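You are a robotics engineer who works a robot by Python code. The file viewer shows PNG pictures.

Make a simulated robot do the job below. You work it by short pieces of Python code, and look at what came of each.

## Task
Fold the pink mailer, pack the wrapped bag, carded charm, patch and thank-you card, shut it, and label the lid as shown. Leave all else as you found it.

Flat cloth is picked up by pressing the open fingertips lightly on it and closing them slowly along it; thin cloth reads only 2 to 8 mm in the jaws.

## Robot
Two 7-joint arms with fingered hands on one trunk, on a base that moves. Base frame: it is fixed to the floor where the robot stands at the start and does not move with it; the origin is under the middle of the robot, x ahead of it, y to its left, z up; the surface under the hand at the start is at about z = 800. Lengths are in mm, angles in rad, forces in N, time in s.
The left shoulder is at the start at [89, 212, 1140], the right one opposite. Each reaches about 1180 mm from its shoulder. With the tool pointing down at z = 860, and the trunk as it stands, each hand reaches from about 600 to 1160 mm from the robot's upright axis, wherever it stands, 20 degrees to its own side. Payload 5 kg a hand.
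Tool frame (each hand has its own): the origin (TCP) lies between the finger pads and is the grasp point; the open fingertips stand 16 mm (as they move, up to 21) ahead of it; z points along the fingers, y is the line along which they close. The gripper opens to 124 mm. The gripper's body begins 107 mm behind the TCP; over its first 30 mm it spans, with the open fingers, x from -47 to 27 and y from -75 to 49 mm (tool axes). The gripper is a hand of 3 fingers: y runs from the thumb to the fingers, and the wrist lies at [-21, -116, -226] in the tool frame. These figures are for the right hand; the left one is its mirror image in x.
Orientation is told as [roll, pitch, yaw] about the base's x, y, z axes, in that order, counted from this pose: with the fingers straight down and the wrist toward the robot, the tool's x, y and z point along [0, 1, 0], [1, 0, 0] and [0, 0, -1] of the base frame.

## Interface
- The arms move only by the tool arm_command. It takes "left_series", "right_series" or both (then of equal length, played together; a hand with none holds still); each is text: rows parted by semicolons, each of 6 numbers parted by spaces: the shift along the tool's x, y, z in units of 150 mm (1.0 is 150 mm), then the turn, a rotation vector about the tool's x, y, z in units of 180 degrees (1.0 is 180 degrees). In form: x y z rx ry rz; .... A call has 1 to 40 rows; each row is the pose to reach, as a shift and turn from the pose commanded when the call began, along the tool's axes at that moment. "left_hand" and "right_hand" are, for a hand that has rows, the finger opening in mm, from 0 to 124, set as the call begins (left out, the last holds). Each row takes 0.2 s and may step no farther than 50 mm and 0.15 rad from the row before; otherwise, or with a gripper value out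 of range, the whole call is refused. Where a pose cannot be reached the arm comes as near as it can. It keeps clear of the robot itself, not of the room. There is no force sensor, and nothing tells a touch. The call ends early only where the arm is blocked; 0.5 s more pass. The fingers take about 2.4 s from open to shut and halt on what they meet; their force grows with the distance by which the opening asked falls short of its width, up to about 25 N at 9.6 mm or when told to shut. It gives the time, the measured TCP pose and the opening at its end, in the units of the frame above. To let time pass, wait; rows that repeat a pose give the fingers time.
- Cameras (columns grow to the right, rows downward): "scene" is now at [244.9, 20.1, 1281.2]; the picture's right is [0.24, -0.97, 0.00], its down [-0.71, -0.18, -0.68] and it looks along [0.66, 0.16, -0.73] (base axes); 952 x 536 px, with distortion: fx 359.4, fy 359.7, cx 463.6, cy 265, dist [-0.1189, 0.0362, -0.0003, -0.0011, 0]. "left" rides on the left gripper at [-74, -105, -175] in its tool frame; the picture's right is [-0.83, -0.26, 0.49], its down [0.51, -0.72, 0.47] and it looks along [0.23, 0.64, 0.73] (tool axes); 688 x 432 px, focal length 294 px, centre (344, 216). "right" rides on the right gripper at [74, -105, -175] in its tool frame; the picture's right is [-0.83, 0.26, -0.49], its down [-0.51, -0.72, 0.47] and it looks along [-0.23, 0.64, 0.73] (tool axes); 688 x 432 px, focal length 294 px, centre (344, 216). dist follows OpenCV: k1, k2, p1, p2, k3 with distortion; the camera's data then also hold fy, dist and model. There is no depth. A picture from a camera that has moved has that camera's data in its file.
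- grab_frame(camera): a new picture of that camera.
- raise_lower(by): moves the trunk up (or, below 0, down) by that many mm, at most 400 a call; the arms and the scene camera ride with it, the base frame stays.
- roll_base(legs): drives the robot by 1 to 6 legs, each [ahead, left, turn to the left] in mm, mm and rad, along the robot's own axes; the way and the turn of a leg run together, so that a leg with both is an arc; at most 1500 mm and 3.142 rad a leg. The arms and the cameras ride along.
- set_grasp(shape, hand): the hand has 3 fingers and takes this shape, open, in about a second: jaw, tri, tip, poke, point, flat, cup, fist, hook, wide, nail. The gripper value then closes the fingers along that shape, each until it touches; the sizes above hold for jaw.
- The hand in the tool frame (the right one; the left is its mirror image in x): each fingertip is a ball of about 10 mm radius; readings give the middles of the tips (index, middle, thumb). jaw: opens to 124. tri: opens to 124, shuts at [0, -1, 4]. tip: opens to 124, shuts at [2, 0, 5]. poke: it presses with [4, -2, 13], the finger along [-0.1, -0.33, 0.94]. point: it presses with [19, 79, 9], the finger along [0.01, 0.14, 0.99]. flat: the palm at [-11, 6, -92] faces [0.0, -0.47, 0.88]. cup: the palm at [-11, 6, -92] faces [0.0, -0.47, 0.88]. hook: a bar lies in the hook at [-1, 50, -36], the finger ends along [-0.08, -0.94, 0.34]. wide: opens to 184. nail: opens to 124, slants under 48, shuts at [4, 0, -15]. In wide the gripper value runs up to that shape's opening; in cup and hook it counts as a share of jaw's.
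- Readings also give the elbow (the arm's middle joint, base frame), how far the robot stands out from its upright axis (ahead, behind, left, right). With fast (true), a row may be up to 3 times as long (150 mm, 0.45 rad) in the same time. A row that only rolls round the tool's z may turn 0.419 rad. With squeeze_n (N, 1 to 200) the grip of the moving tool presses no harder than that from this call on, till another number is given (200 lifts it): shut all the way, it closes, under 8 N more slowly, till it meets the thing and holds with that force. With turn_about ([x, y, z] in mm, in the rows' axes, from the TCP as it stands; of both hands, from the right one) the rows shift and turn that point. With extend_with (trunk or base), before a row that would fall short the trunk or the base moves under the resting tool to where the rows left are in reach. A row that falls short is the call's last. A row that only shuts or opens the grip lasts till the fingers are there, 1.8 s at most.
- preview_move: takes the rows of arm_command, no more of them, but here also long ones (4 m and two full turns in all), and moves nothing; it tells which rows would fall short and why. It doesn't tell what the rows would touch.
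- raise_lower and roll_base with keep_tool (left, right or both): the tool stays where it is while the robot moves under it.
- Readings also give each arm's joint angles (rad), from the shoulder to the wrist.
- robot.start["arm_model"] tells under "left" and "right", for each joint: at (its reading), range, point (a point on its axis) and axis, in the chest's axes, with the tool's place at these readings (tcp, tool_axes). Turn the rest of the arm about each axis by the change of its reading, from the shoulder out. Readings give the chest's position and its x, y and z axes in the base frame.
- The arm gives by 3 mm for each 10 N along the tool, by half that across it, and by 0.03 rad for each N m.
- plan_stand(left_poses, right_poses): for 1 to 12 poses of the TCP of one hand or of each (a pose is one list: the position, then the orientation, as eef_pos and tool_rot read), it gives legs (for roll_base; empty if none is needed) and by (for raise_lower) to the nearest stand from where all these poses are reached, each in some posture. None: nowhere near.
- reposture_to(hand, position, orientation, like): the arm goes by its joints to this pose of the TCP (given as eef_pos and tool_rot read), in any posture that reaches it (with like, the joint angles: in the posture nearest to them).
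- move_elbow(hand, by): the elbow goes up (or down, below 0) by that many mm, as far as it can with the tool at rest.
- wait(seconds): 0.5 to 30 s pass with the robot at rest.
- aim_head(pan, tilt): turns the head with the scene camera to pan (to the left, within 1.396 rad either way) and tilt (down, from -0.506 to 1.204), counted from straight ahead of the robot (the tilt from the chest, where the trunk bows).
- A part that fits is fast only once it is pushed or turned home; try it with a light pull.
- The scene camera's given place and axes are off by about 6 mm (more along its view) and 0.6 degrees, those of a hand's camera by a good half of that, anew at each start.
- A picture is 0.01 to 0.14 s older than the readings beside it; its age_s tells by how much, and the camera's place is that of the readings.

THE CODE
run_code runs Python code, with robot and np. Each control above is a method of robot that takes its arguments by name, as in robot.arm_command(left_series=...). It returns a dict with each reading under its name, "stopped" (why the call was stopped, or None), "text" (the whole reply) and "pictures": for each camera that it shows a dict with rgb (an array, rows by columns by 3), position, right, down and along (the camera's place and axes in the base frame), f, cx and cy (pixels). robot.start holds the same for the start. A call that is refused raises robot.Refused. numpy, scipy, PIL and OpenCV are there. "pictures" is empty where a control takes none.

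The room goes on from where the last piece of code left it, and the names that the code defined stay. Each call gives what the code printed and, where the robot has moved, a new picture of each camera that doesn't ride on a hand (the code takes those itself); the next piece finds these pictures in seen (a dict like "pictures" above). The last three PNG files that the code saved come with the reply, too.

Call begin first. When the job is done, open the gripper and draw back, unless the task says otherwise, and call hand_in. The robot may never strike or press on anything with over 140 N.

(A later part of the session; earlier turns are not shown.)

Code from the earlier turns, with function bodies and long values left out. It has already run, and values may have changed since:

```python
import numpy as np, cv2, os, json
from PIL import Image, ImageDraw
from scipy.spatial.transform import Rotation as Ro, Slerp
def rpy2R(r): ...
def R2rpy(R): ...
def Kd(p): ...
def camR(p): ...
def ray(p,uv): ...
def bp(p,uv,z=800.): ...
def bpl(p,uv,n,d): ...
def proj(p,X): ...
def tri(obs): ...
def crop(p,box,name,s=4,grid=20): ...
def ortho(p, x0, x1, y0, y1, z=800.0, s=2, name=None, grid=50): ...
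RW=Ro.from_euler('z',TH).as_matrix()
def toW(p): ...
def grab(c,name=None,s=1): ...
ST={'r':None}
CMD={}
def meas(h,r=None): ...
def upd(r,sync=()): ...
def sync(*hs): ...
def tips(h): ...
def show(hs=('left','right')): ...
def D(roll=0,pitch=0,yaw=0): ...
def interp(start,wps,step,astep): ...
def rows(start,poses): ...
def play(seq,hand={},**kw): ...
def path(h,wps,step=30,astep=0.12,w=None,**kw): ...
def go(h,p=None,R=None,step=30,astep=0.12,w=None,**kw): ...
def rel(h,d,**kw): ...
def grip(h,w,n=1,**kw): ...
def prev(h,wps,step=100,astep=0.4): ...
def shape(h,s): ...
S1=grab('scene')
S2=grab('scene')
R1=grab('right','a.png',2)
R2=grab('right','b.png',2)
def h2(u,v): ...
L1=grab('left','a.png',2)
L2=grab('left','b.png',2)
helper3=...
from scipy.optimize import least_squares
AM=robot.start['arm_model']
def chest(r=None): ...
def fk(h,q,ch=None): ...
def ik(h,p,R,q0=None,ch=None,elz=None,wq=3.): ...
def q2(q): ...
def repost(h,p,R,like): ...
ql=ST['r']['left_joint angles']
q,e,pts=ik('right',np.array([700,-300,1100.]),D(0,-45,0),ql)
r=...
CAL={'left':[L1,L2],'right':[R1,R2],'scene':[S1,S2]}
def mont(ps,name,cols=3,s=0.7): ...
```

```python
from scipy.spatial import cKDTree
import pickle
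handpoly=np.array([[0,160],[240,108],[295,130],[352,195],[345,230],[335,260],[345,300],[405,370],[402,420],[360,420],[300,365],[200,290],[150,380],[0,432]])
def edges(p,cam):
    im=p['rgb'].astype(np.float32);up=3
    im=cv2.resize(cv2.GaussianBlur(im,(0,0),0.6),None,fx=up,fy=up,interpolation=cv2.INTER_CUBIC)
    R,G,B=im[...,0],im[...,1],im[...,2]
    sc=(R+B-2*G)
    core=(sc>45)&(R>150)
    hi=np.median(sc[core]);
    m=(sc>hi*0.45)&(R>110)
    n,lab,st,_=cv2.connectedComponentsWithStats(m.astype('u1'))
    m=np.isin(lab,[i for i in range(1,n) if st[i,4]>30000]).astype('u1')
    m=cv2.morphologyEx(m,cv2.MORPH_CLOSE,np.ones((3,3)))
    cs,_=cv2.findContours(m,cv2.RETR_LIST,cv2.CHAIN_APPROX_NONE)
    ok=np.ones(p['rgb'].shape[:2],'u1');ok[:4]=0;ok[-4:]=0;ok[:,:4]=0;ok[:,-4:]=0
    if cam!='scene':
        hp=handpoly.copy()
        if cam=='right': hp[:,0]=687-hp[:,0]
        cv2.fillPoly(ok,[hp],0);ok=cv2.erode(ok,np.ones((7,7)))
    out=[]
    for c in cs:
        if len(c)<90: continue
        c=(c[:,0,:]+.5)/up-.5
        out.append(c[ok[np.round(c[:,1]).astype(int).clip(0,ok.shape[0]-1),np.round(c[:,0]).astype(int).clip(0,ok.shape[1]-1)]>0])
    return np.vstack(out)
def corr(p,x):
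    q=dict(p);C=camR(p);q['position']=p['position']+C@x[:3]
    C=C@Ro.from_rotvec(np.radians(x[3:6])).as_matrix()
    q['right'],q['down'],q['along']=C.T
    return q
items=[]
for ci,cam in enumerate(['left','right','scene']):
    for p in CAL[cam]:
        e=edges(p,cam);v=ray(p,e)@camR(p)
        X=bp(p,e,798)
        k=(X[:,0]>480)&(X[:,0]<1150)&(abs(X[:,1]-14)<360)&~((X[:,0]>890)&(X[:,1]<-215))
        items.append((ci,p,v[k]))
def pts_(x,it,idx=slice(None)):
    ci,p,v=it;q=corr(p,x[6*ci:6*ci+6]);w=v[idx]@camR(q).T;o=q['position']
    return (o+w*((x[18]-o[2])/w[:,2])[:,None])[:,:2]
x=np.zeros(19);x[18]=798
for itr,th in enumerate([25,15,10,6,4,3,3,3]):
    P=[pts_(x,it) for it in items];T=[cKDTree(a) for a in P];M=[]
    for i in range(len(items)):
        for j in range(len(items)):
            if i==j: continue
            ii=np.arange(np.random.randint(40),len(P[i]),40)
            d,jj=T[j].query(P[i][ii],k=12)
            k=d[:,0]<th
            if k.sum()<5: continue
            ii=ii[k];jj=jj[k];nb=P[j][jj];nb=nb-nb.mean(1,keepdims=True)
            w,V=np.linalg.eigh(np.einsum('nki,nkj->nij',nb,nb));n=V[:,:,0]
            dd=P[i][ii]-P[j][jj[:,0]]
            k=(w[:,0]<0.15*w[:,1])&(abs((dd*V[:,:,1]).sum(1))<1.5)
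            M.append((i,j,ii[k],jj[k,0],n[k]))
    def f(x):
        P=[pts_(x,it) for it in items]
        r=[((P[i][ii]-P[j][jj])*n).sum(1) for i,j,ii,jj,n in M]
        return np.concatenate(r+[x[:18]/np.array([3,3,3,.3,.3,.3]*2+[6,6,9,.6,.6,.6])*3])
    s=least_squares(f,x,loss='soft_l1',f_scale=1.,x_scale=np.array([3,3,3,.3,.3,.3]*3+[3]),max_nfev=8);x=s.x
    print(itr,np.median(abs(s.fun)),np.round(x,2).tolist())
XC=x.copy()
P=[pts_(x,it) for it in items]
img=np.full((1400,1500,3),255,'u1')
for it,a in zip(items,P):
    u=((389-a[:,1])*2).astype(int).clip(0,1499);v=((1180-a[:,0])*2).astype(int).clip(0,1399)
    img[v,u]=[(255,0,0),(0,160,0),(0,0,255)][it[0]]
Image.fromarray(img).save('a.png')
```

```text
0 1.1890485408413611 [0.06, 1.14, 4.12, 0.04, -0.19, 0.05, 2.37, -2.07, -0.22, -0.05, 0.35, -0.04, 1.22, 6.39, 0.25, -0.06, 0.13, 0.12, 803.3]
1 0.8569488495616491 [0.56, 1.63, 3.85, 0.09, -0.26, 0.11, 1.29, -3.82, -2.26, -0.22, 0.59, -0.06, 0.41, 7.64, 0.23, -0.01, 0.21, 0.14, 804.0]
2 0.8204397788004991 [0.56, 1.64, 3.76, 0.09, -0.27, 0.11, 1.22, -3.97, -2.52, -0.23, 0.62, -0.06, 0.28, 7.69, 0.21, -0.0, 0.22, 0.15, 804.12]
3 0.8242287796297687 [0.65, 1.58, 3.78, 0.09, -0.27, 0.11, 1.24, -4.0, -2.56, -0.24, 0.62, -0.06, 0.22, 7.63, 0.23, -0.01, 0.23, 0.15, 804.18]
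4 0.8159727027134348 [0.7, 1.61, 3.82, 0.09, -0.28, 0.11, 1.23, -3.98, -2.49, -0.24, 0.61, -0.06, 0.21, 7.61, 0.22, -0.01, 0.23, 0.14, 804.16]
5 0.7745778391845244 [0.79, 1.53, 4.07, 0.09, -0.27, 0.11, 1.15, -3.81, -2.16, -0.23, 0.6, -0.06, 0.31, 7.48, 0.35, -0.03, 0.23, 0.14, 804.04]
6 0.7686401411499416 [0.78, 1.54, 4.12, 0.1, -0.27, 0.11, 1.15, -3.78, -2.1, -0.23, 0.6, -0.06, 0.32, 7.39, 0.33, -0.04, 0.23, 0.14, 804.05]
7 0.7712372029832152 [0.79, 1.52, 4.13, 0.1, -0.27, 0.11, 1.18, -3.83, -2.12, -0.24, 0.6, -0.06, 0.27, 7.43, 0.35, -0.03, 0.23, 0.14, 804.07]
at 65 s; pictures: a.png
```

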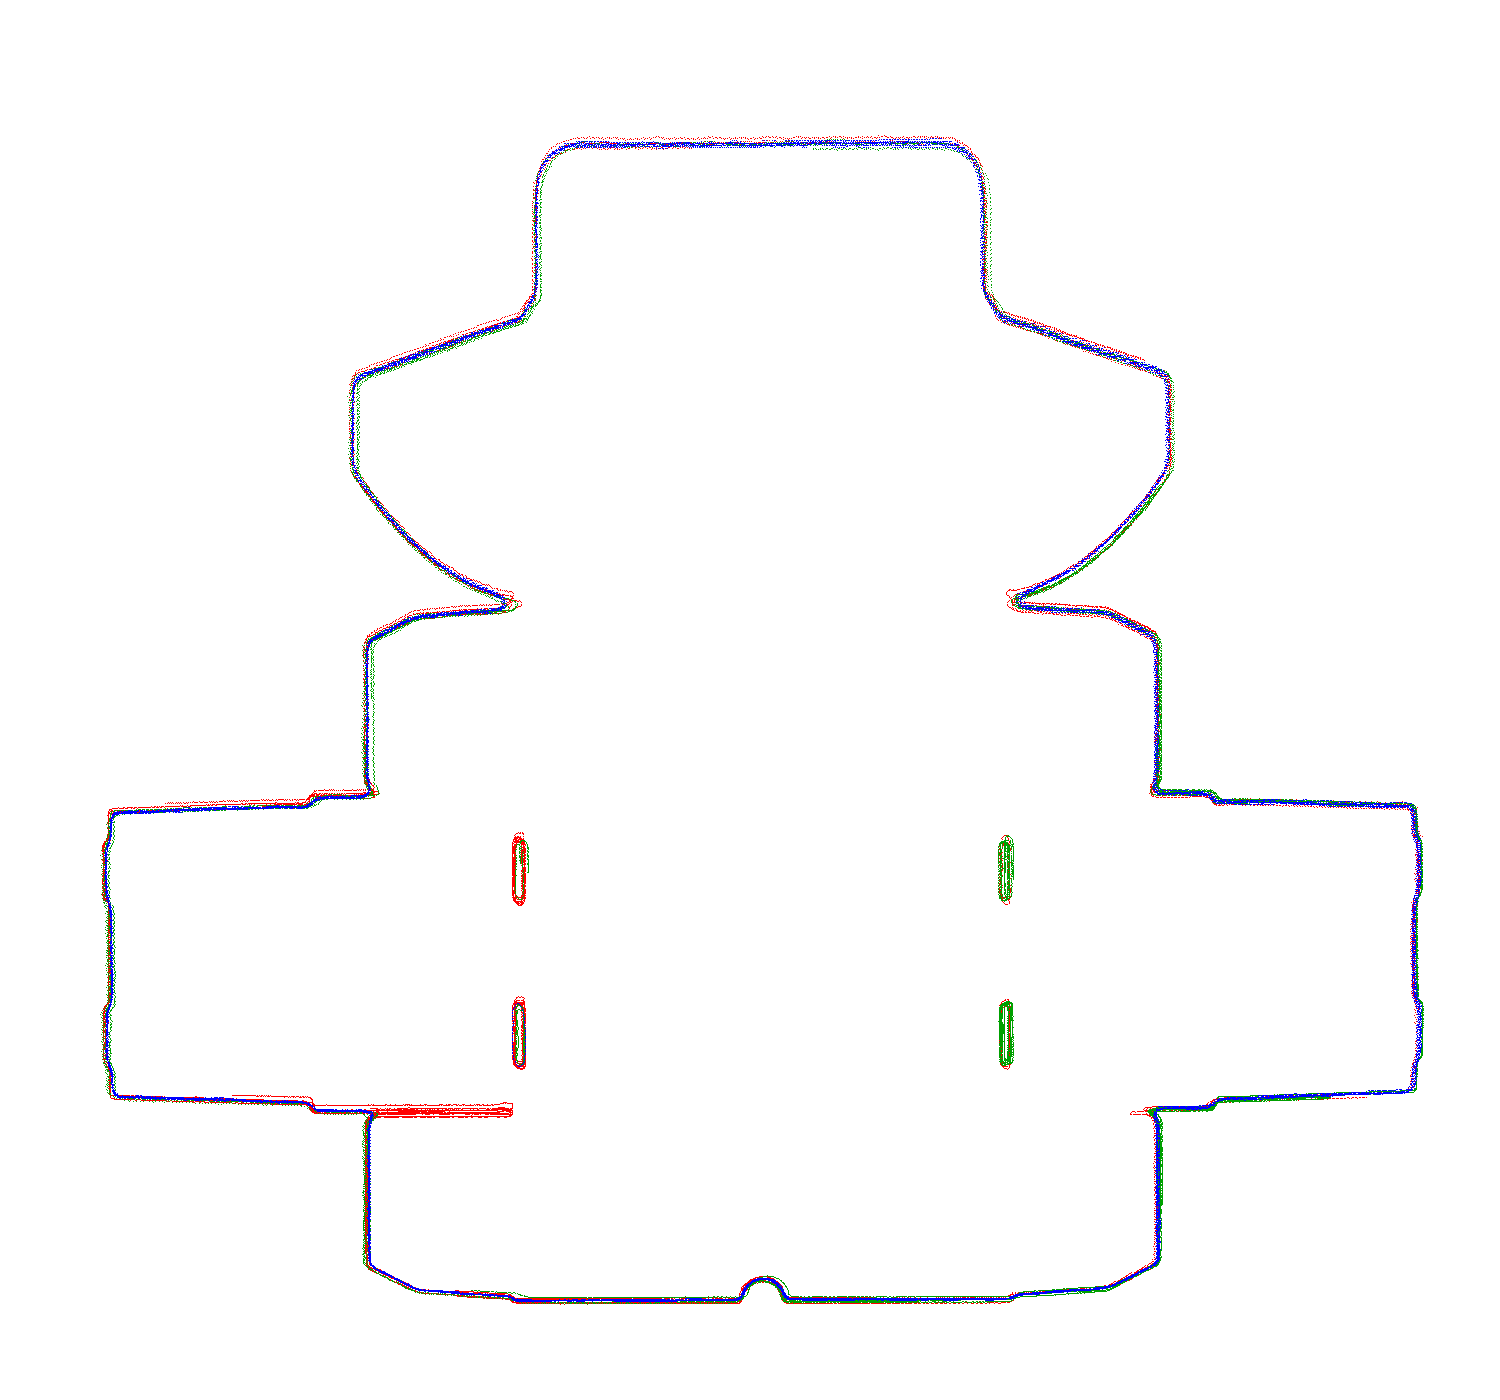

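```python
helper4=r'''
def corr(p,x):
    q=dict(p);C=camR(p);q['position']=p['position']+C@x[:3]
    C=C@Ro.from_rotvec(np.radians(x[3:6])).as_matrix()
    q['right'],q['down'],q['along']=C.T
    return q
def fix(p,c):
    i=['left','right','scene'].index(c);return corr(p,XC[6*i:6*i+6])
def grab(c,name=None,s=1):
    r=robot.grab_frame(camera=c);p=fix(toW(r['pictures'][c]),c)
    if name:
        im=Image.fromarray(p['rgb'])
        if s!=1: im=im.resize((int(im.width*s),int(im.height*s)),Image.BICUBIC)
        im.save(name)
    return p
def mont(ps,name,cols=3,s=0.7):
    ims=[cv2.resize(p['rgb'] if isinstance(p,dict) else p,None,fx=s,fy=s,interpolation=cv2.INTER_AREA if s<1 else cv2.INTER_CUBIC) for p in ps]
    H=max(i.shape[0] for i in ims);W=max(i.shape[1] for i in ims)
    ims=[np.pad(i,((0,H-i.shape[0]),(0,W-i.shape[1]),(0,0))) for i in ims]
    while len(ims)%cols: ims.append(ims[0]*0)
    Image.fromarray(np.vstack([np.hstack(ims[i:i+cols]) for i in range(0,len(ims),cols)])).save(name)
def vcam(p,target,up=(0,0,1),f=900,size=(700,600)):
    # re-aimed upright pinhole view
    o=p['position'];a=np.array(target,float)-o;a/=np.linalg.norm(a)
    r=np.cross(a,up);r/=np.linalg.norm(r);d=np.cross(a,r)
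    K,ds=Kd(p);Kn=np.array([[f,0,size[0]/2],[0,f,size[1]/2],[0,0,1.]])
    Rr=np.array([r,d,a])@camR(p)
    m1,m2=cv2.initUndistortRectifyMap(K,ds,Rr,Kn,size,cv2.CV_32FC1)
    return dict(rgb=cv2.remap(p['rgb'],m1,m2,cv2.INTER_CUBIC),position=o,right=r,down=d,along=a,f=f,cx=size[0]/2,cy=size[1]/2)
def save(p,name): Image.fromarray(p['rgb'] if isinstance(p,dict) else p).save(name)
def both(l=None,r=None,step=30,astep=0.12,wl=None,wr=None,**kw):
    seq={}
    for h,w in (('left',l),('right',r)):
        if w is None: continue
        w=[(p if p is not None else CMD[h][0],R if R is not None else CMD[h][1]) for p,R in w]
        seq[h]=interp(CMD[h],w,step,astep)
    return play(seq,{'left':wl,'right':wr},**kw)
'''
open('helper4.py','w').write(helper4); exec(helper4)
both([([780,170,900],D(0,-40,-75))],[([700,-60,960],D(0,0,0))],step=40)
show()
ims=[]
for sh,w in [('nail',124),('nail',48),('nail',25),('nail',0),('poke',None),('point',None)]:
    if ST['r']['right_shape']!=sh: shape('right',sh)
    if w is not None: grip('right',w,3)
    print(sh,w,ST['r']['right_width'],ST['r']['right_fingertips'])
    p=grab('left'); ims.append(vcam(p,meas('right')[0]+[-20,0,70],f=650,size=(480,500)))
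mont(ims,'a.png',3,1); save(p,'b.png')
```

```text
left p [778.3 168.  897.1] rpy [ -0.2 -40.  -74.8] err [-1.7 -2.  -2.9] [-0.1  0.2  0.1] w 124.1 elb [332.5 549.5 905.2] q [1.302, 0.831, -0.597, 1.607, 2.14, -0.993, -1.096]
right p [699.6 -64.3 959.3] rpy [-0.1 -0.1  0.1] err [-0.4 -4.3 -0.7] [-0.1 -0.1  0.1] w 124.3 elb [ 470.1 -477.3 1009.9] q [1.782, 0.651, -1.03, 2.124, 0.817, -1.782, 1.164]
nail 124 116.1 [[0.3, 70.9, 3.1], [-12.7, -3.4, -57.0], [-0.2, -71.9, 2.0]]
nail 48 48.8 [[3.1, 34.1, -15.0], [-12.7, -3.4, -57.0], [2.6, -35.0, -16.0]]
nail 25 25.0 [[5.2, 22.3, -15.3], [-12.7, -3.4, -57.0], [2.9, -23.9, -16.1]]
nail 0 0.1 [[6.8, 5.2, -13.7], [-13.1, -5.1, -62.7], [2.7, -9.2, -16.3]]
poke None 0.1 [[4.6, 3.6, 4.2], [-12.9, -4.4, -50.6], [19.0, 0.6, -42.5]]
point None 0.1 [[18.1, 77.7, 0.7], [-14.1, -10.1, -63.3], [24.7, 40.1, -33.0]]
at 80 s; pictures: scene, a.png, b.png
```

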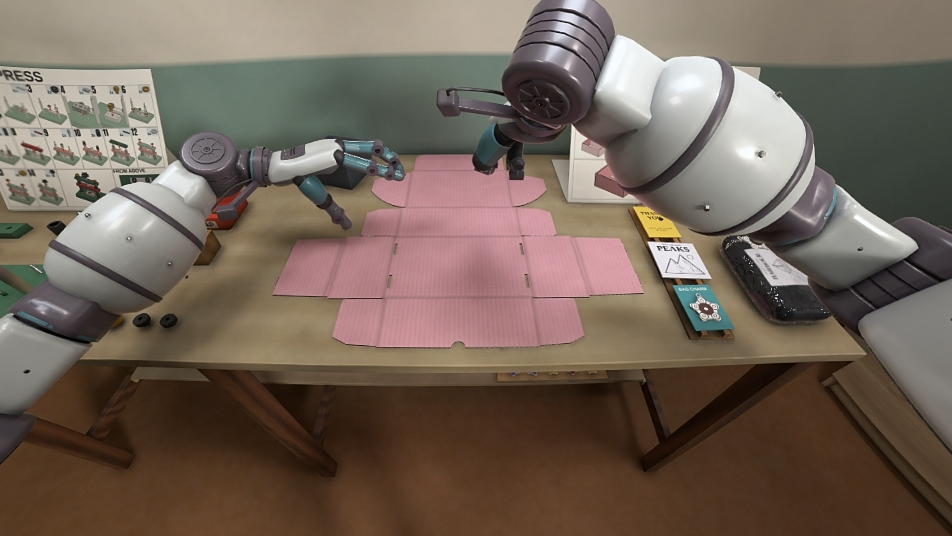

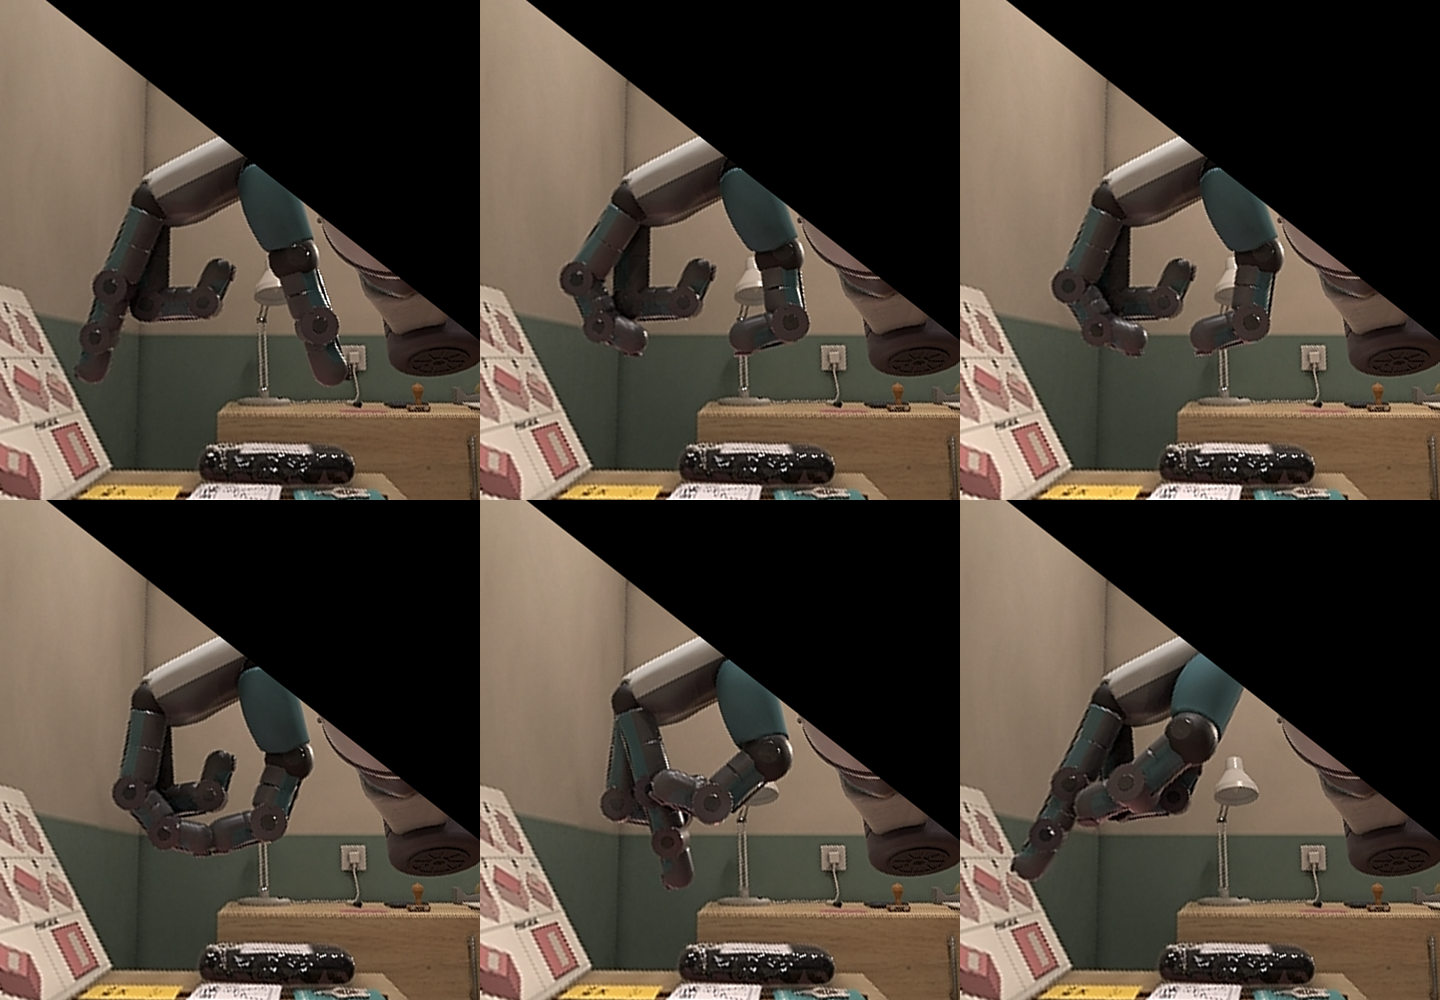

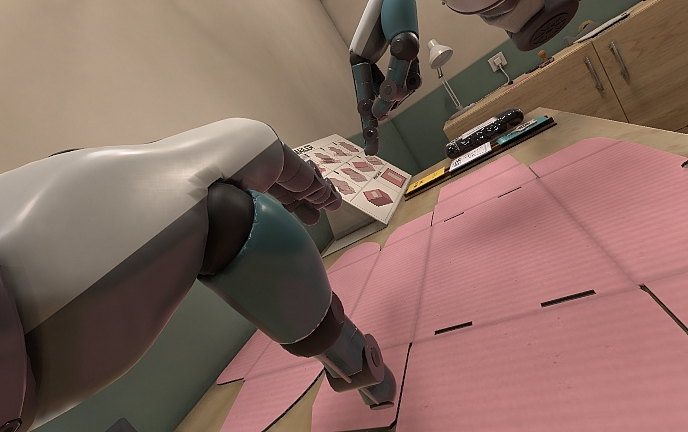

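```python
go('right',[640,-230,960],D(0,0,10))
go('left',[740,110,900],D(0,0,-70))
shape('left','poke'); print(ST['r']['left_fingertips'])
go('left',[740,90,830]); show(['left'])
def probe(h,z0,z1,dz=1.5,stop=3.0,fi=0):
    p=CMD[h][0].copy();base=None
    for z in np.arange(z0,z1,-dz):
        p[2]=z;go(h,p.copy());m=meas(h)[0];t=tips(h)
        ft=np.array(ST['r'][h+'_fingertips'])[fi]
        e=m[2]-z
        print('%.1f'%z,m,'e %.1f'%e,'tip',t[fi],ft)
        base=e if base is None else base
        if e-base>stop: break
probe('left',826,806,stop=2)
```

```text
[[-2.2, 6.9, 5.8], [13.7, -4.1, -53.3], [-15.0, -1.0, -44.8]]
left p [739.5  88.2 827.2] rpy [ -0.2   0.3 -70.2] err [-0.5 -1.8 -2.8] [ 0.2  0.3 -0.2] w 0.0 elb [419.  518.2 973. ] q [1.648, 0.757, -1.061, 1.773, 1.459, -1.173, -0.36]
826.0 [739.6  87.1 825.2] e -0.8 tip [736.3  83.8 821.1] [-4.2  2.   4.1]
824.5 [740.1  88.5 823.7] e -0.8 tip [736.8  85.3 819.6] [-4.2  2.   4.1]
823.0 [739.3  89.6 822.5] e -0.5 tip [736.   86.4 818.4] [-4.2  2.   4.1]
821.5 [740.1  88.  820.6] e -0.9 tip [736.8  84.7 816.5] [-4.2  2.   4.1]
820.0 [739.2  90.  819.6] e -0.4 tip [735.9  86.7 815.5] [-4.2  2.   4.1]
818.5 [739.5  88.9 818.6] e 0.1 tip [736.2  85.6 814.5] [-4.2  2.   4.1]
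817.0 [739.4  88.4 818.2] e 1.2 tip [734.8  86.3 813.5] [-5.   0.4  4.7]
815.5 [739.6  88.  817.9] e 2.4 tip [735.   86.2 815.7] [-4.9  0.1  2.2]
at 91 s; pictures: scene
```

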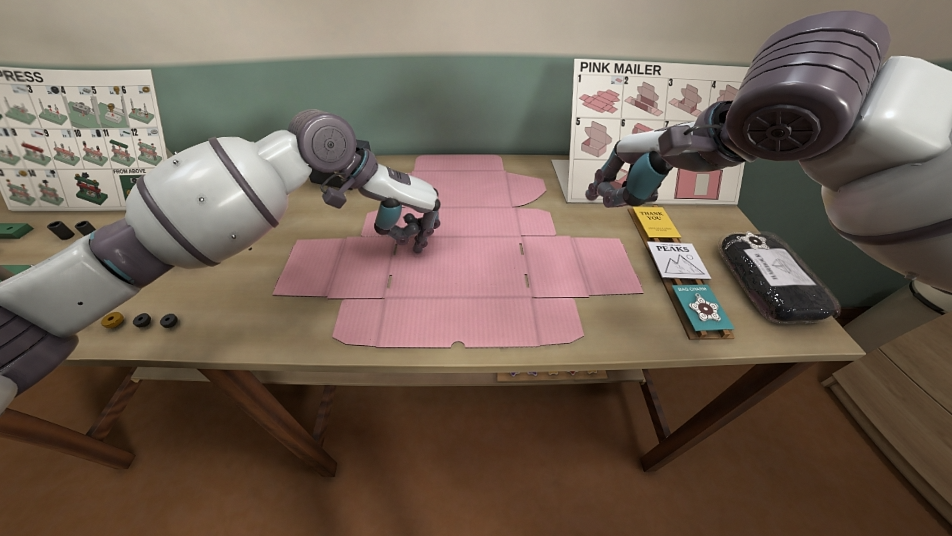

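```python
shape('right','nail'); grip('right',46,2)
go('right',[546,-70,850],D(0,-6,0)); show(['right']); print(tips('right'))
go('right',[546,-70,812],step=15)
probe('right',808,794,dz=1.5,stop=1.5,fi=2)
pl=grab('left');pr=grab('right')
mont([vcam(pl,[530,-70,810],f=1100),vcam(pr,[530,-70,810],up=(1,0,0),f=900)],'a.png',2,1)
```

```text
right p [559.1 -90.4 862.9] rpy [-0.2 -5.   1. ] err [ 13.1 -20.4  12.9] [-0.2  1.   1. ] w 46.0 elb [ 384.4 -534.4  941.1] q [1.52, 0.803, -1.094, 2.51, 0.545, -1.799, 1.321]
[[ 590.7  -86.6  881. ]
 [ 549.9 -103.   919.3]
 [ 524.6  -87.6  876.7]]
808.0 [558.9 -91.3 822. ] e 14.0 tip [524.4 -88.6 835.8] [  3.3 -33.1 -16.8]
806.5 [559.  -91.7 820.3] e 13.8 tip [524.5 -88.9 834.1] [  3.3 -33.1 -16.8]
805.0 [558.2 -92.  819.3] e 14.3 tip [523.7 -89.2 833.1] [  3.3 -33.1 -16.8]
803.5 [558.6 -90.8 816.8] e 13.3 tip [524.1 -88.1 830.6] [  3.3 -33.1 -16.8]
802.0 [558.6 -90.6 816.3] e 14.3 tip [524.1 -87.9 830.1] [  3.3 -33.1 -16.8]
800.5 [559.8 -90.3 814.8] e 14.3 tip [525.3 -87.5 828.6] [  3.3 -33.1 -16.8]
799.0 [558.1 -91.  812.6] e 13.6 tip [523.6 -88.2 826.4] [  3.3 -33.1 -16.8]
797.5 [559.2 -91.9 812. ] e 14.5 tip [524.7 -89.  825.8] [  3.3 -33.1 -16.8]
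796.0 [559.4 -91.9 809.2] e 13.2 tip [524.9 -89.2 823. ] [  3.3 -33.1 -16.8]
794.5 [559.5 -90.8 807.3] e 12.8 tip [525.  -88.  821.2] [  3.3 -33.1 -16.8]
at 106 s; pictures: scene, a.png
```

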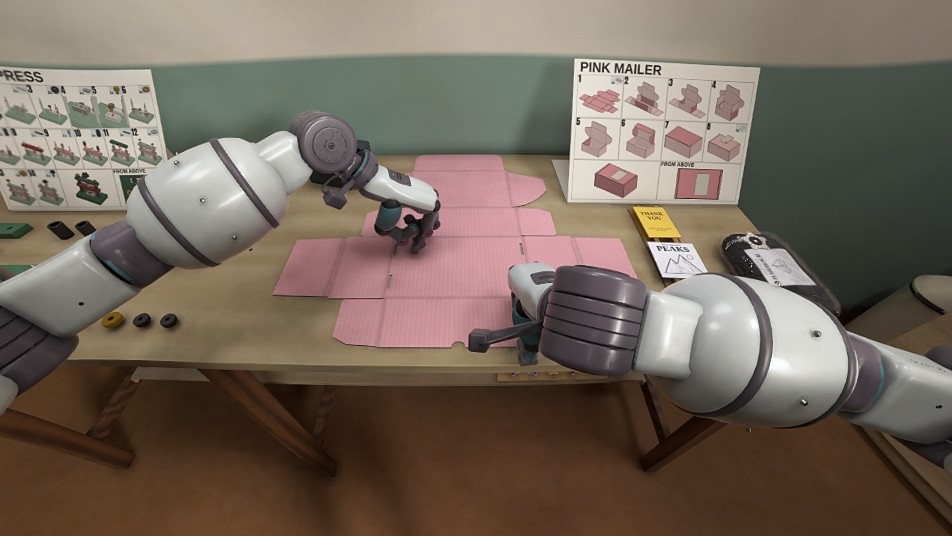

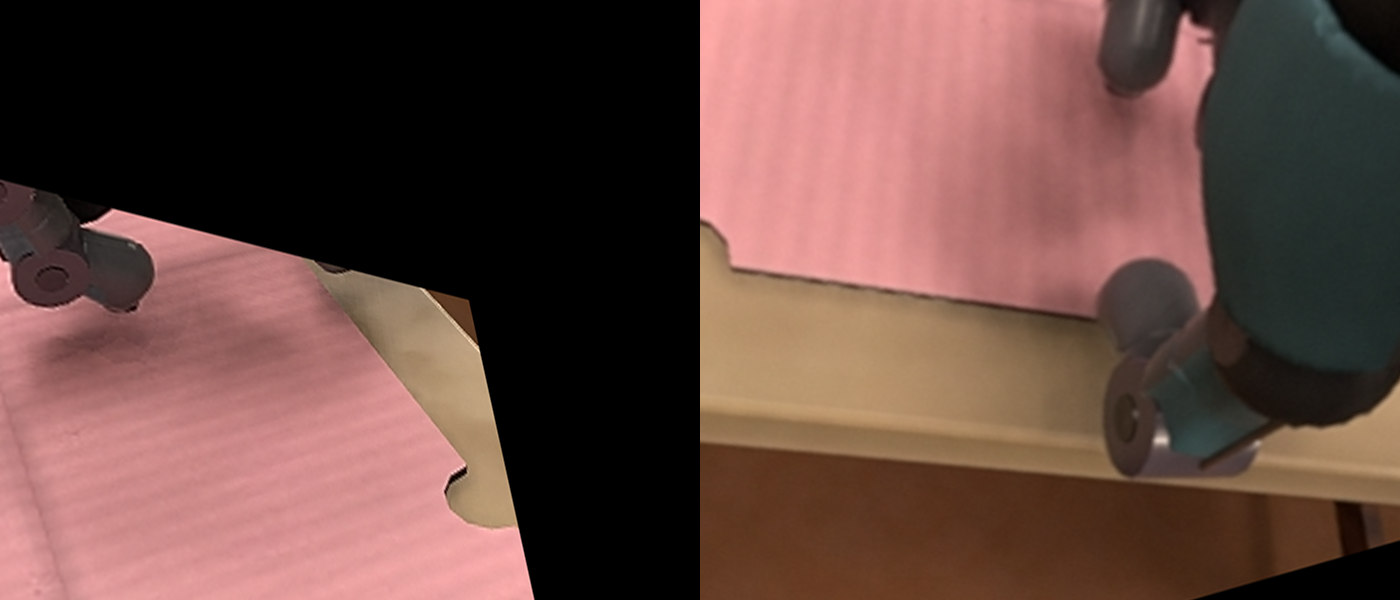

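```python
sync('right')
rel('right',[0,0,60])
rel('left',[0,0,40])
p,R=CMD['right']
r=robot.arm_command(right_series=rows(CMD['right'],interp(CMD['right'],[(p+[-60,40,0],R)],25,.1)))
print(r['text']); print([k for k in r.keys()]); upd(r,['right'])
go('right',[600,-150,900])
r=robot.roll_base(legs=[[-90,0,0]],keep_tool='both'); upd(r); print(r['text']); show()
```

```text
clock: 107.6
left_eef_pos: [676.0, 312.7, 853.9]
left_tool_rot: [-0.001, 0.007, -0.915]
left_width: 0.0
left_shape: poke
left_fingertips: [[-5.0, 0.2, 3.3], [12.3, -4.2, -56.8], [-7.2, -5.3, -49.4]]
left_joint angles: [1.674, 0.759, -1.037, 1.782, 1.477, -1.21, -0.347]
left_elbow: [244.7, 623.6, 982.2]
right_eef_pos: [561.3, 84.7, 869.2]
right_tool_rot: [-0.003, -0.087, 0.326]
right_width: 46.0
right_shape: nail
right_fingertips: [[3.2, 33.1, -15.3], [-12.7, -4.4, -57.0], [3.3, -33.1, -16.8]]
right_joint angles: [1.541, 0.805, -1.094, 2.512, 0.565, -1.805, 1.325]
right_elbow: [534.8, -393.2, 947.5]
right hand out of reach, approached as far as the arm can: row 1 (row 1: joint 4 at its end (1 is at the shoulder); short by 25.0 mm and 0.0 rad)
right joints allow a turn about the tool's z of: [1.222, -4.538]
trunk travel left (down, up): [-331.0, 232.0]
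robot x, y, heading: [2.5, 0.3, 0.307]
stands out: [788.0, 289.0, 613.0, 624.0]
chest position: [69.4, 21.9, 1149.3]
chest axes: [[0.7936, 0.2549, -0.5524], [-0.3058, 0.9521, 0.0], [0.526, 0.169, 0.8336]]
head pan, tilt: [0.0, 0.801]
['stopped', 'text', 'clock', 'left_eef_pos', 'left_tool_rot', 'left_width', 'left_shape', 'left_fingertips', 'left_joint angles', 'left_elbow', 'right_eef_pos', 'right_tool_rot', 'right_width', 'right_shape', 'right_fingertips', 'right_joint angles', 'right_elbow', 'right hand out of reach, approached as far as the arm can', "right joints allow a turn about the tool's z of", 'trunk travel left (down, up)', 'robot x, y, heading', 'stands out', 'chest position', 'chest axes', 'head pan, tilt', 'pictures']
clock: 112.0
left_eef_pos: [678.2, 311.4, 854.2]
left_tool_rot: [-0.002, 0.006, -0.915]
left_width: 0.0
left_shape: poke
left_fingertips: [[-5.0, 0.2, 3.3], [12.3, -4.2, -56.8], [-7.2, -5.3, -49.4]]
left_joint angles: [1.737, 0.628, -1.038, 1.491, 1.511, -1.239, -0.511]
left_elbow: [216.6, 561.3, 990.5]
right_eef_pos: [616.5, 36.9, 898.2]
right_tool_rot: [-0.003, -0.087, 0.326]
right_width: 46.0
right_shape: nail
right_fingertips: [[3.2, 33.1, -15.3], [-12.7, -4.4, -57.0], [3.3, -33.1, -16.8]]
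right_joint angles: [1.606, 0.881, -0.995, 2.239, 0.7, -1.578, 1.098]
right_elbow: [446.7, -448.9, 986.5]
trunk travel left (down, up): [-331.0, 233.0]
robot x, y, heading: [-84.3, -26.5, 0.314]
stands out: [879.0, 289.0, 564.0, 652.0]
chest position: [-16.3, -6.2, 1151.3]
chest axes: [[0.7944, 0.2539, -0.5518], [-0.3045, 0.9525, 0.0], [0.5256, 0.168, 0.834]]
head pan, tilt: [0.0, 0.801]
left p [740.9  89.7 854.2] rpy [ -0.1   0.3 -70.2] err [ 0.9 -0.3 -1.3] [ 0.3  0.2 -0.2] w 0.0 elb [377.5 468.5 990.5] q [1.737, 0.628, -1.038, 1.491, 1.511, -1.239, -0.511]
right p [ 598.4 -152.9  898.2] rpy [-0.2 -5.   0.9] err [-1.6 -2.9 -1.8] [0. 0. 0.] w 46.0 elb [ 288.5 -563.8  986.5] q [1.606, 0.881, -0.995, 2.239, 0.7, -1.578, 1.098]
at 112 s; pictures: scene
```

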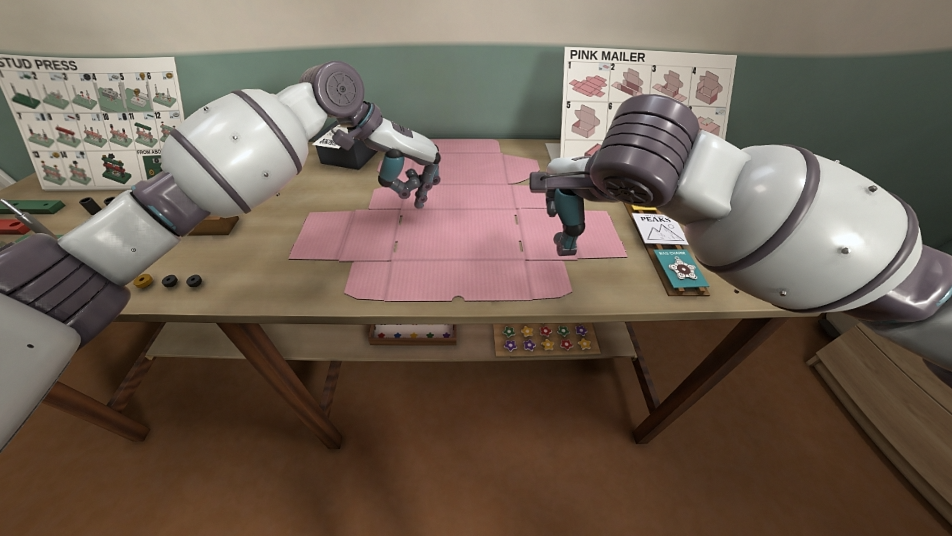

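```python
helper5=r'''
class Halt(Exception): pass
def play(seq,hand={},**kw):
    n=max(len(v) for v in seq.values())
    seq={h:v+[v[-1]]*(n-len(v)) for h,v in seq.items()}
    for i in range(0,n,40):
        a={}
        for h,v in seq.items():
            a[h+'_series']=rows(CMD[h],v[i:i+40])
            if i==0 and hand.get(h) is not None: a[h+'_hand']=float(hand[h])
        r=robot.arm_command(**a,**kw);upd(r)
        for h,v in seq.items(): CMD[h]=v[i:i+40][-1]
        bad=[k+': '+str(r[k]) for k in r if 'out of reach' in k]
        known=('stopped','text','clock','trunk travel','robot x','stands out','chest','head pan','pictures','left_','right_')
        ex=[k+': '+str(r[k]) for k in r if not k.startswith(known) and 'out of reach' not in k and 'joints allow' not in k]
        if ex: print('NOTE',ex)
        if r['stopped'] or bad:
            show(list(seq.keys())); sync(*seq.keys()); raise Halt(str(r['stopped'])+str(bad))
    return True
def sh(*hs):
    for h in hs or ('left','right'):
        p,R=meas(h);c=CMD[h]
        print(h[0].upper(),p,'rpy',np.degrees(R2rpy(R)),'err',p-c[0],'w',ST['r'][h+'_width'],'tips',*tips(h),'elb',np.round(RW.T@np.array(ST['r'][h+'_elbow'])).astype(int))
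def probe(h,z0,z1,dz=1.5,stop=2.0,fi=0,quiet=False):
    p=CMD[h][0].copy();es=[]
    for z in np.arange(z0,z1,-dz):
        p[2]=z;go(h,p.copy());m=meas(h)[0];t=tips(h)
        ft=np.array(ST['r'][h+'_fingertips'])[fi]
        e=m[2]-z
        if not quiet: print('%.1f'%z,m,'e %.1f'%e,'tip',t[fi],ft)
        if es and e-np.mean(es[:3])>stop: return True
        es.append(e)
    return False
'''
open('helper5.py','w').write(helper5); exec(helper5)
upd(robot.aim_head(pan=0,tilt=0.68))
both([([740,90,830],None),([740,90,815],None)],[([546,-70,850],D(0,-6,0)),([546,-70,812],None)],step=20); sh()
probe('right',809,794,dz=1.5,stop=1.5,fi=2)
pr=grab('right')
mont([vcam(pr,[530,-70,810],up=(1,0,0),f=900)],'a.png',1,1)
```

```text
L [740.8  91.3 818.7] rpy [ -0.2   0.1 -70.2] err [0.8 1.3 3.7] w 0.0 tips [736.1  89.4 815.4] [751.2  99.4 875.5] [732.4  93.8 868.1] elb [369 464 972]
R [545.4 -72.7 810.1] rpy [-0.2 -5.1  0.9] err [-0.6 -2.7 -1.9] w 46.0 tips [577.  -69.  828.3] [536.2 -85.4 866.5] [510.9 -69.9 823.9] elb [ 303 -514  925]
809.0 [545.7 -73.1 807.4] e -1.6 tip [511.2 -70.3 821.2] [  3.3 -33.1 -16.8]
807.5 [545.9 -73.5 806.3] e -1.2 tip [511.3 -70.8 819.9] [  3.3 -33.1 -16.8]
806.0 [545.5 -72.2 804.5] e -1.5 tip [510.9 -69.5 818.1] [  3.3 -33.1 -16.8]
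804.5 [545.5 -73.9 802.4] e -2.1 tip [511.  -71.  816.1] [  3.3 -33.1 -16.8]
803.0 [545.8 -73.7 801.6] e -1.4 tip [511.3 -70.8 815.3] [  3.3 -33.1 -16.8]
801.5 [544.7 -73.5 799.5] e -2.0 tip [510.1 -70.7 813.2] [  3.3 -33.1 -16.8]
800.0 [543.8 -72.5 797.9] e -2.1 tip [509.3 -69.7 811.7] [  3.3 -33.1 -16.8]
798.5 [545.  -72.9 796.4] e -2.1 tip [510.5 -70.1 810.2] [  3.3 -33.1 -16.8]
797.0 [545.8 -73.8 796.8] e -0.2 tip [511.4 -71.4 810.3] [  2.9 -33.  -16.5]
795.5 [546.  -73.7 796.8] e 1.3 tip [511.6 -71.3 810.4] [  2.9 -33.  -16.5]
at 121 s; pictures: scene, a.png
```

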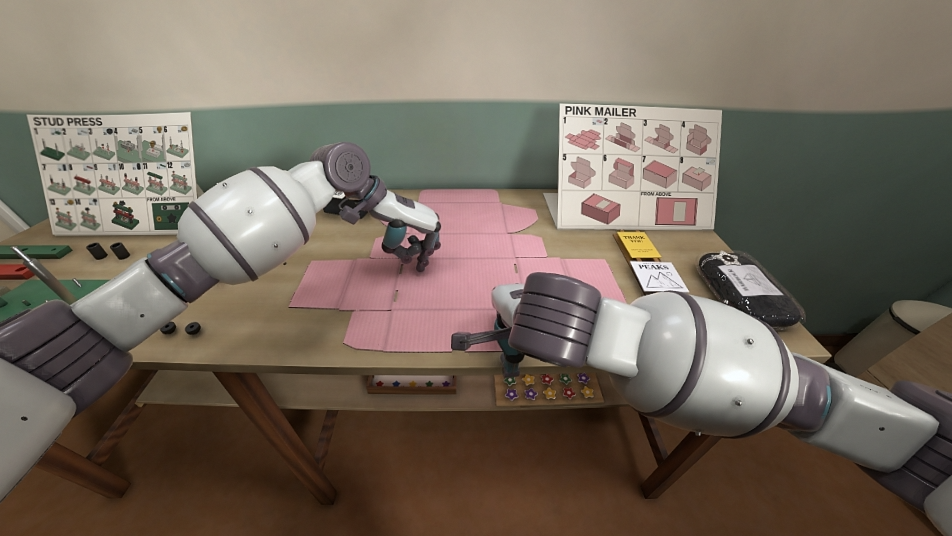

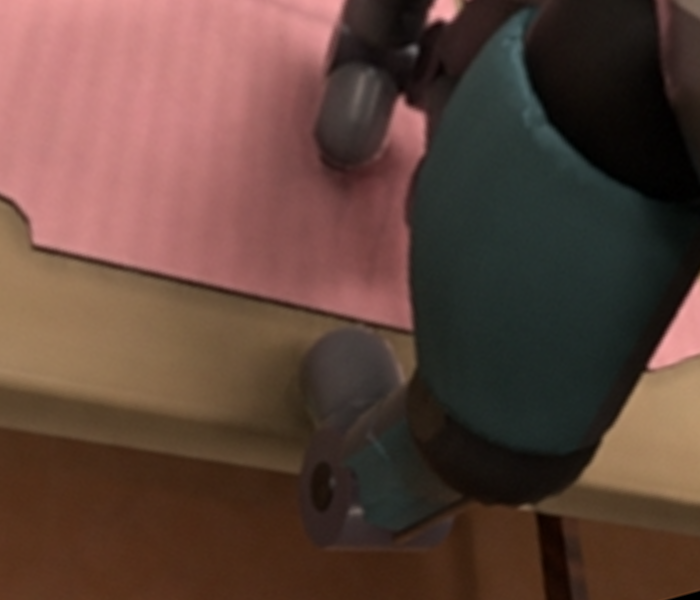

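```python
go('right',[546,-70,796.5]); print(ST['r']['right_fingertips'])
for x in [551,555,558,561,564]:
    go('right',[x,-70,796.5]); sh('right'); print(ST['r']['right_fingertips'])
pr=grab('right')
go('right',[564,-70,803]);go('right',[565,-70,812],step=5);sh('right')
pr2=grab('right')
mont([vcam(p,[530,-70,810],up=(1,0,0),f=900) for p in (pr,pr2)],'a.png',2,1)
```

```text
[[3.2, 33.1, -15.3], [-12.7, -4.4, -57.0], [3.6, -33.9, -16.0]]
R [548.4 -72.9 797.5] rpy [-0.2 -5.   1. ] err [-2.6 -2.9  1. ] w 47.4 tips [580.  -69.1 815.6] [539.3 -85.5 854. ] [512.4 -70.2 810.2] elb [ 300 -513  917]
[[3.2, 33.1, -15.3], [-12.7, -4.4, -57.0], [3.2, -34.7, -15.8]]
R [553.4 -72.4 797. ] rpy [-0.2 -5.   1. ] err [-1.6 -2.4  0.5] w 46.3 tips [585.  -68.6 815.1] [544.3 -85.  853.5] [517.9 -70.6 810.9] elb [ 300 -512  915]
[[3.2, 33.1, -15.3], [-12.7, -4.4, -57.0], [2.3, -34.1, -16.9]]
R [555.9 -72.7 797.7] rpy [-0.2 -5.   1. ] err [-2.1 -2.7  1.2] w 45.8 tips [587.5 -68.9 815.8] [546.8 -85.3 854.1] [520.4 -69.6 811. ] elb [ 298 -510  916]
[[3.2, 33.1, -15.3], [-12.7, -4.4, -57.0], [3.6, -34.2, -16.3]]
R [559.3 -72.9 796.8] rpy [-0.1 -4.8  1. ] err [-1.7 -2.9  0.3] w 45.6 tips [591.  -69.1 814.8] [550.4 -85.6 853.3] [523.8 -69.9 810.2] elb [ 301 -510  919]
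[[3.2, 33.1, -15.3], [-12.7, -4.4, -57.0], [3.6, -34.2, -16.3]]
R [560.1 -73.5 798. ] rpy [-0.1 -4.8  1. ] err [-3.9 -3.5  1.5] w 45.8 tips [591.7 -69.7 816. ] [551.1 -86.2 854.5] [525.4 -72.  811.2] elb [ 302 -510  918]
[[3.2, 33.1, -15.3], [-12.7, -4.4, -57.0], [2.0, -33.4, -16.1]]
R [562.9 -72.5 810.4] rpy [-0.2 -5.   1. ] err [-2.1 -2.5 -1.6] w 45.3 tips [594.5 -68.7 828.5] [553.7 -85.2 866.8] [527.6 -69.2 823.1] elb [ 309 -510  925]
at 127 s; pictures: scene, a.png
```

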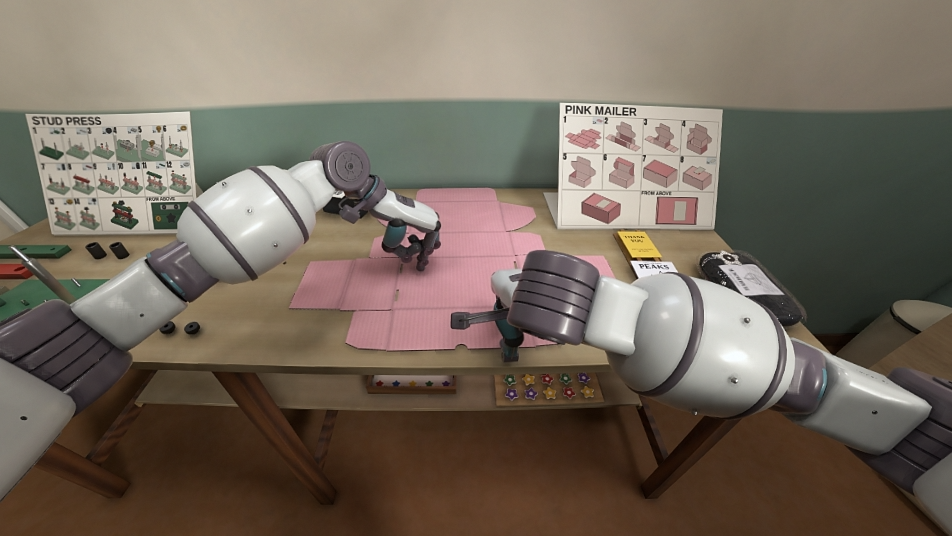

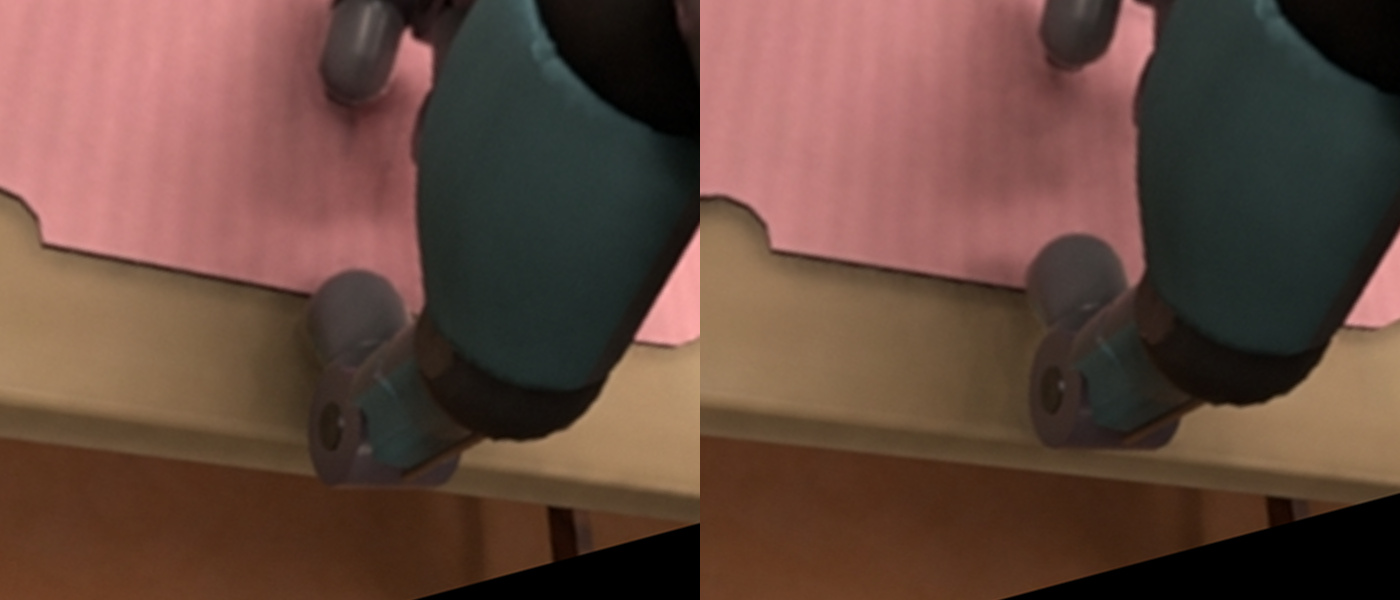

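```python
acc=[];
for p in CAL['left']:
    q=dict(fix(p,'left'));im=q['rgb'].copy();cv2.fillPoly(im,[handpoly],(0,0,0));q['rgb']=im
    o=ortho(q,513.5,1123.5,-332,348,803.5,2,None,0).astype(float);o[o.sum(2)<30]=np.nan;acc.append(o)
import warnings; warnings.simplefilter('ignore')
m=np.nan_to_num(np.nanmedian(np.array(acc),0)).astype('u1')
g=m[...,1].astype(float);g=np.clip(128+5*(g-cv2.GaussianBlur(g,(0,0),15)),0,255).astype('u1')
im=Image.fromarray(g).convert('RGB');d=ImageDraw.Draw(im)
for x in range(-180,420,20): V=(420-x)*2;d.line([(0,V),(10,V)],fill='yellow');d.text((12,V-5),str(x),fill='yellow')
for y in range(-320,340,20): U=(340-y)*2;d.line([(U,0),(U,10)],fill='yellow');d.text((U-8,12),str(y),fill='yellow')
im.save('a.png')
```

```text
at 127 s; pictures: a.png
```

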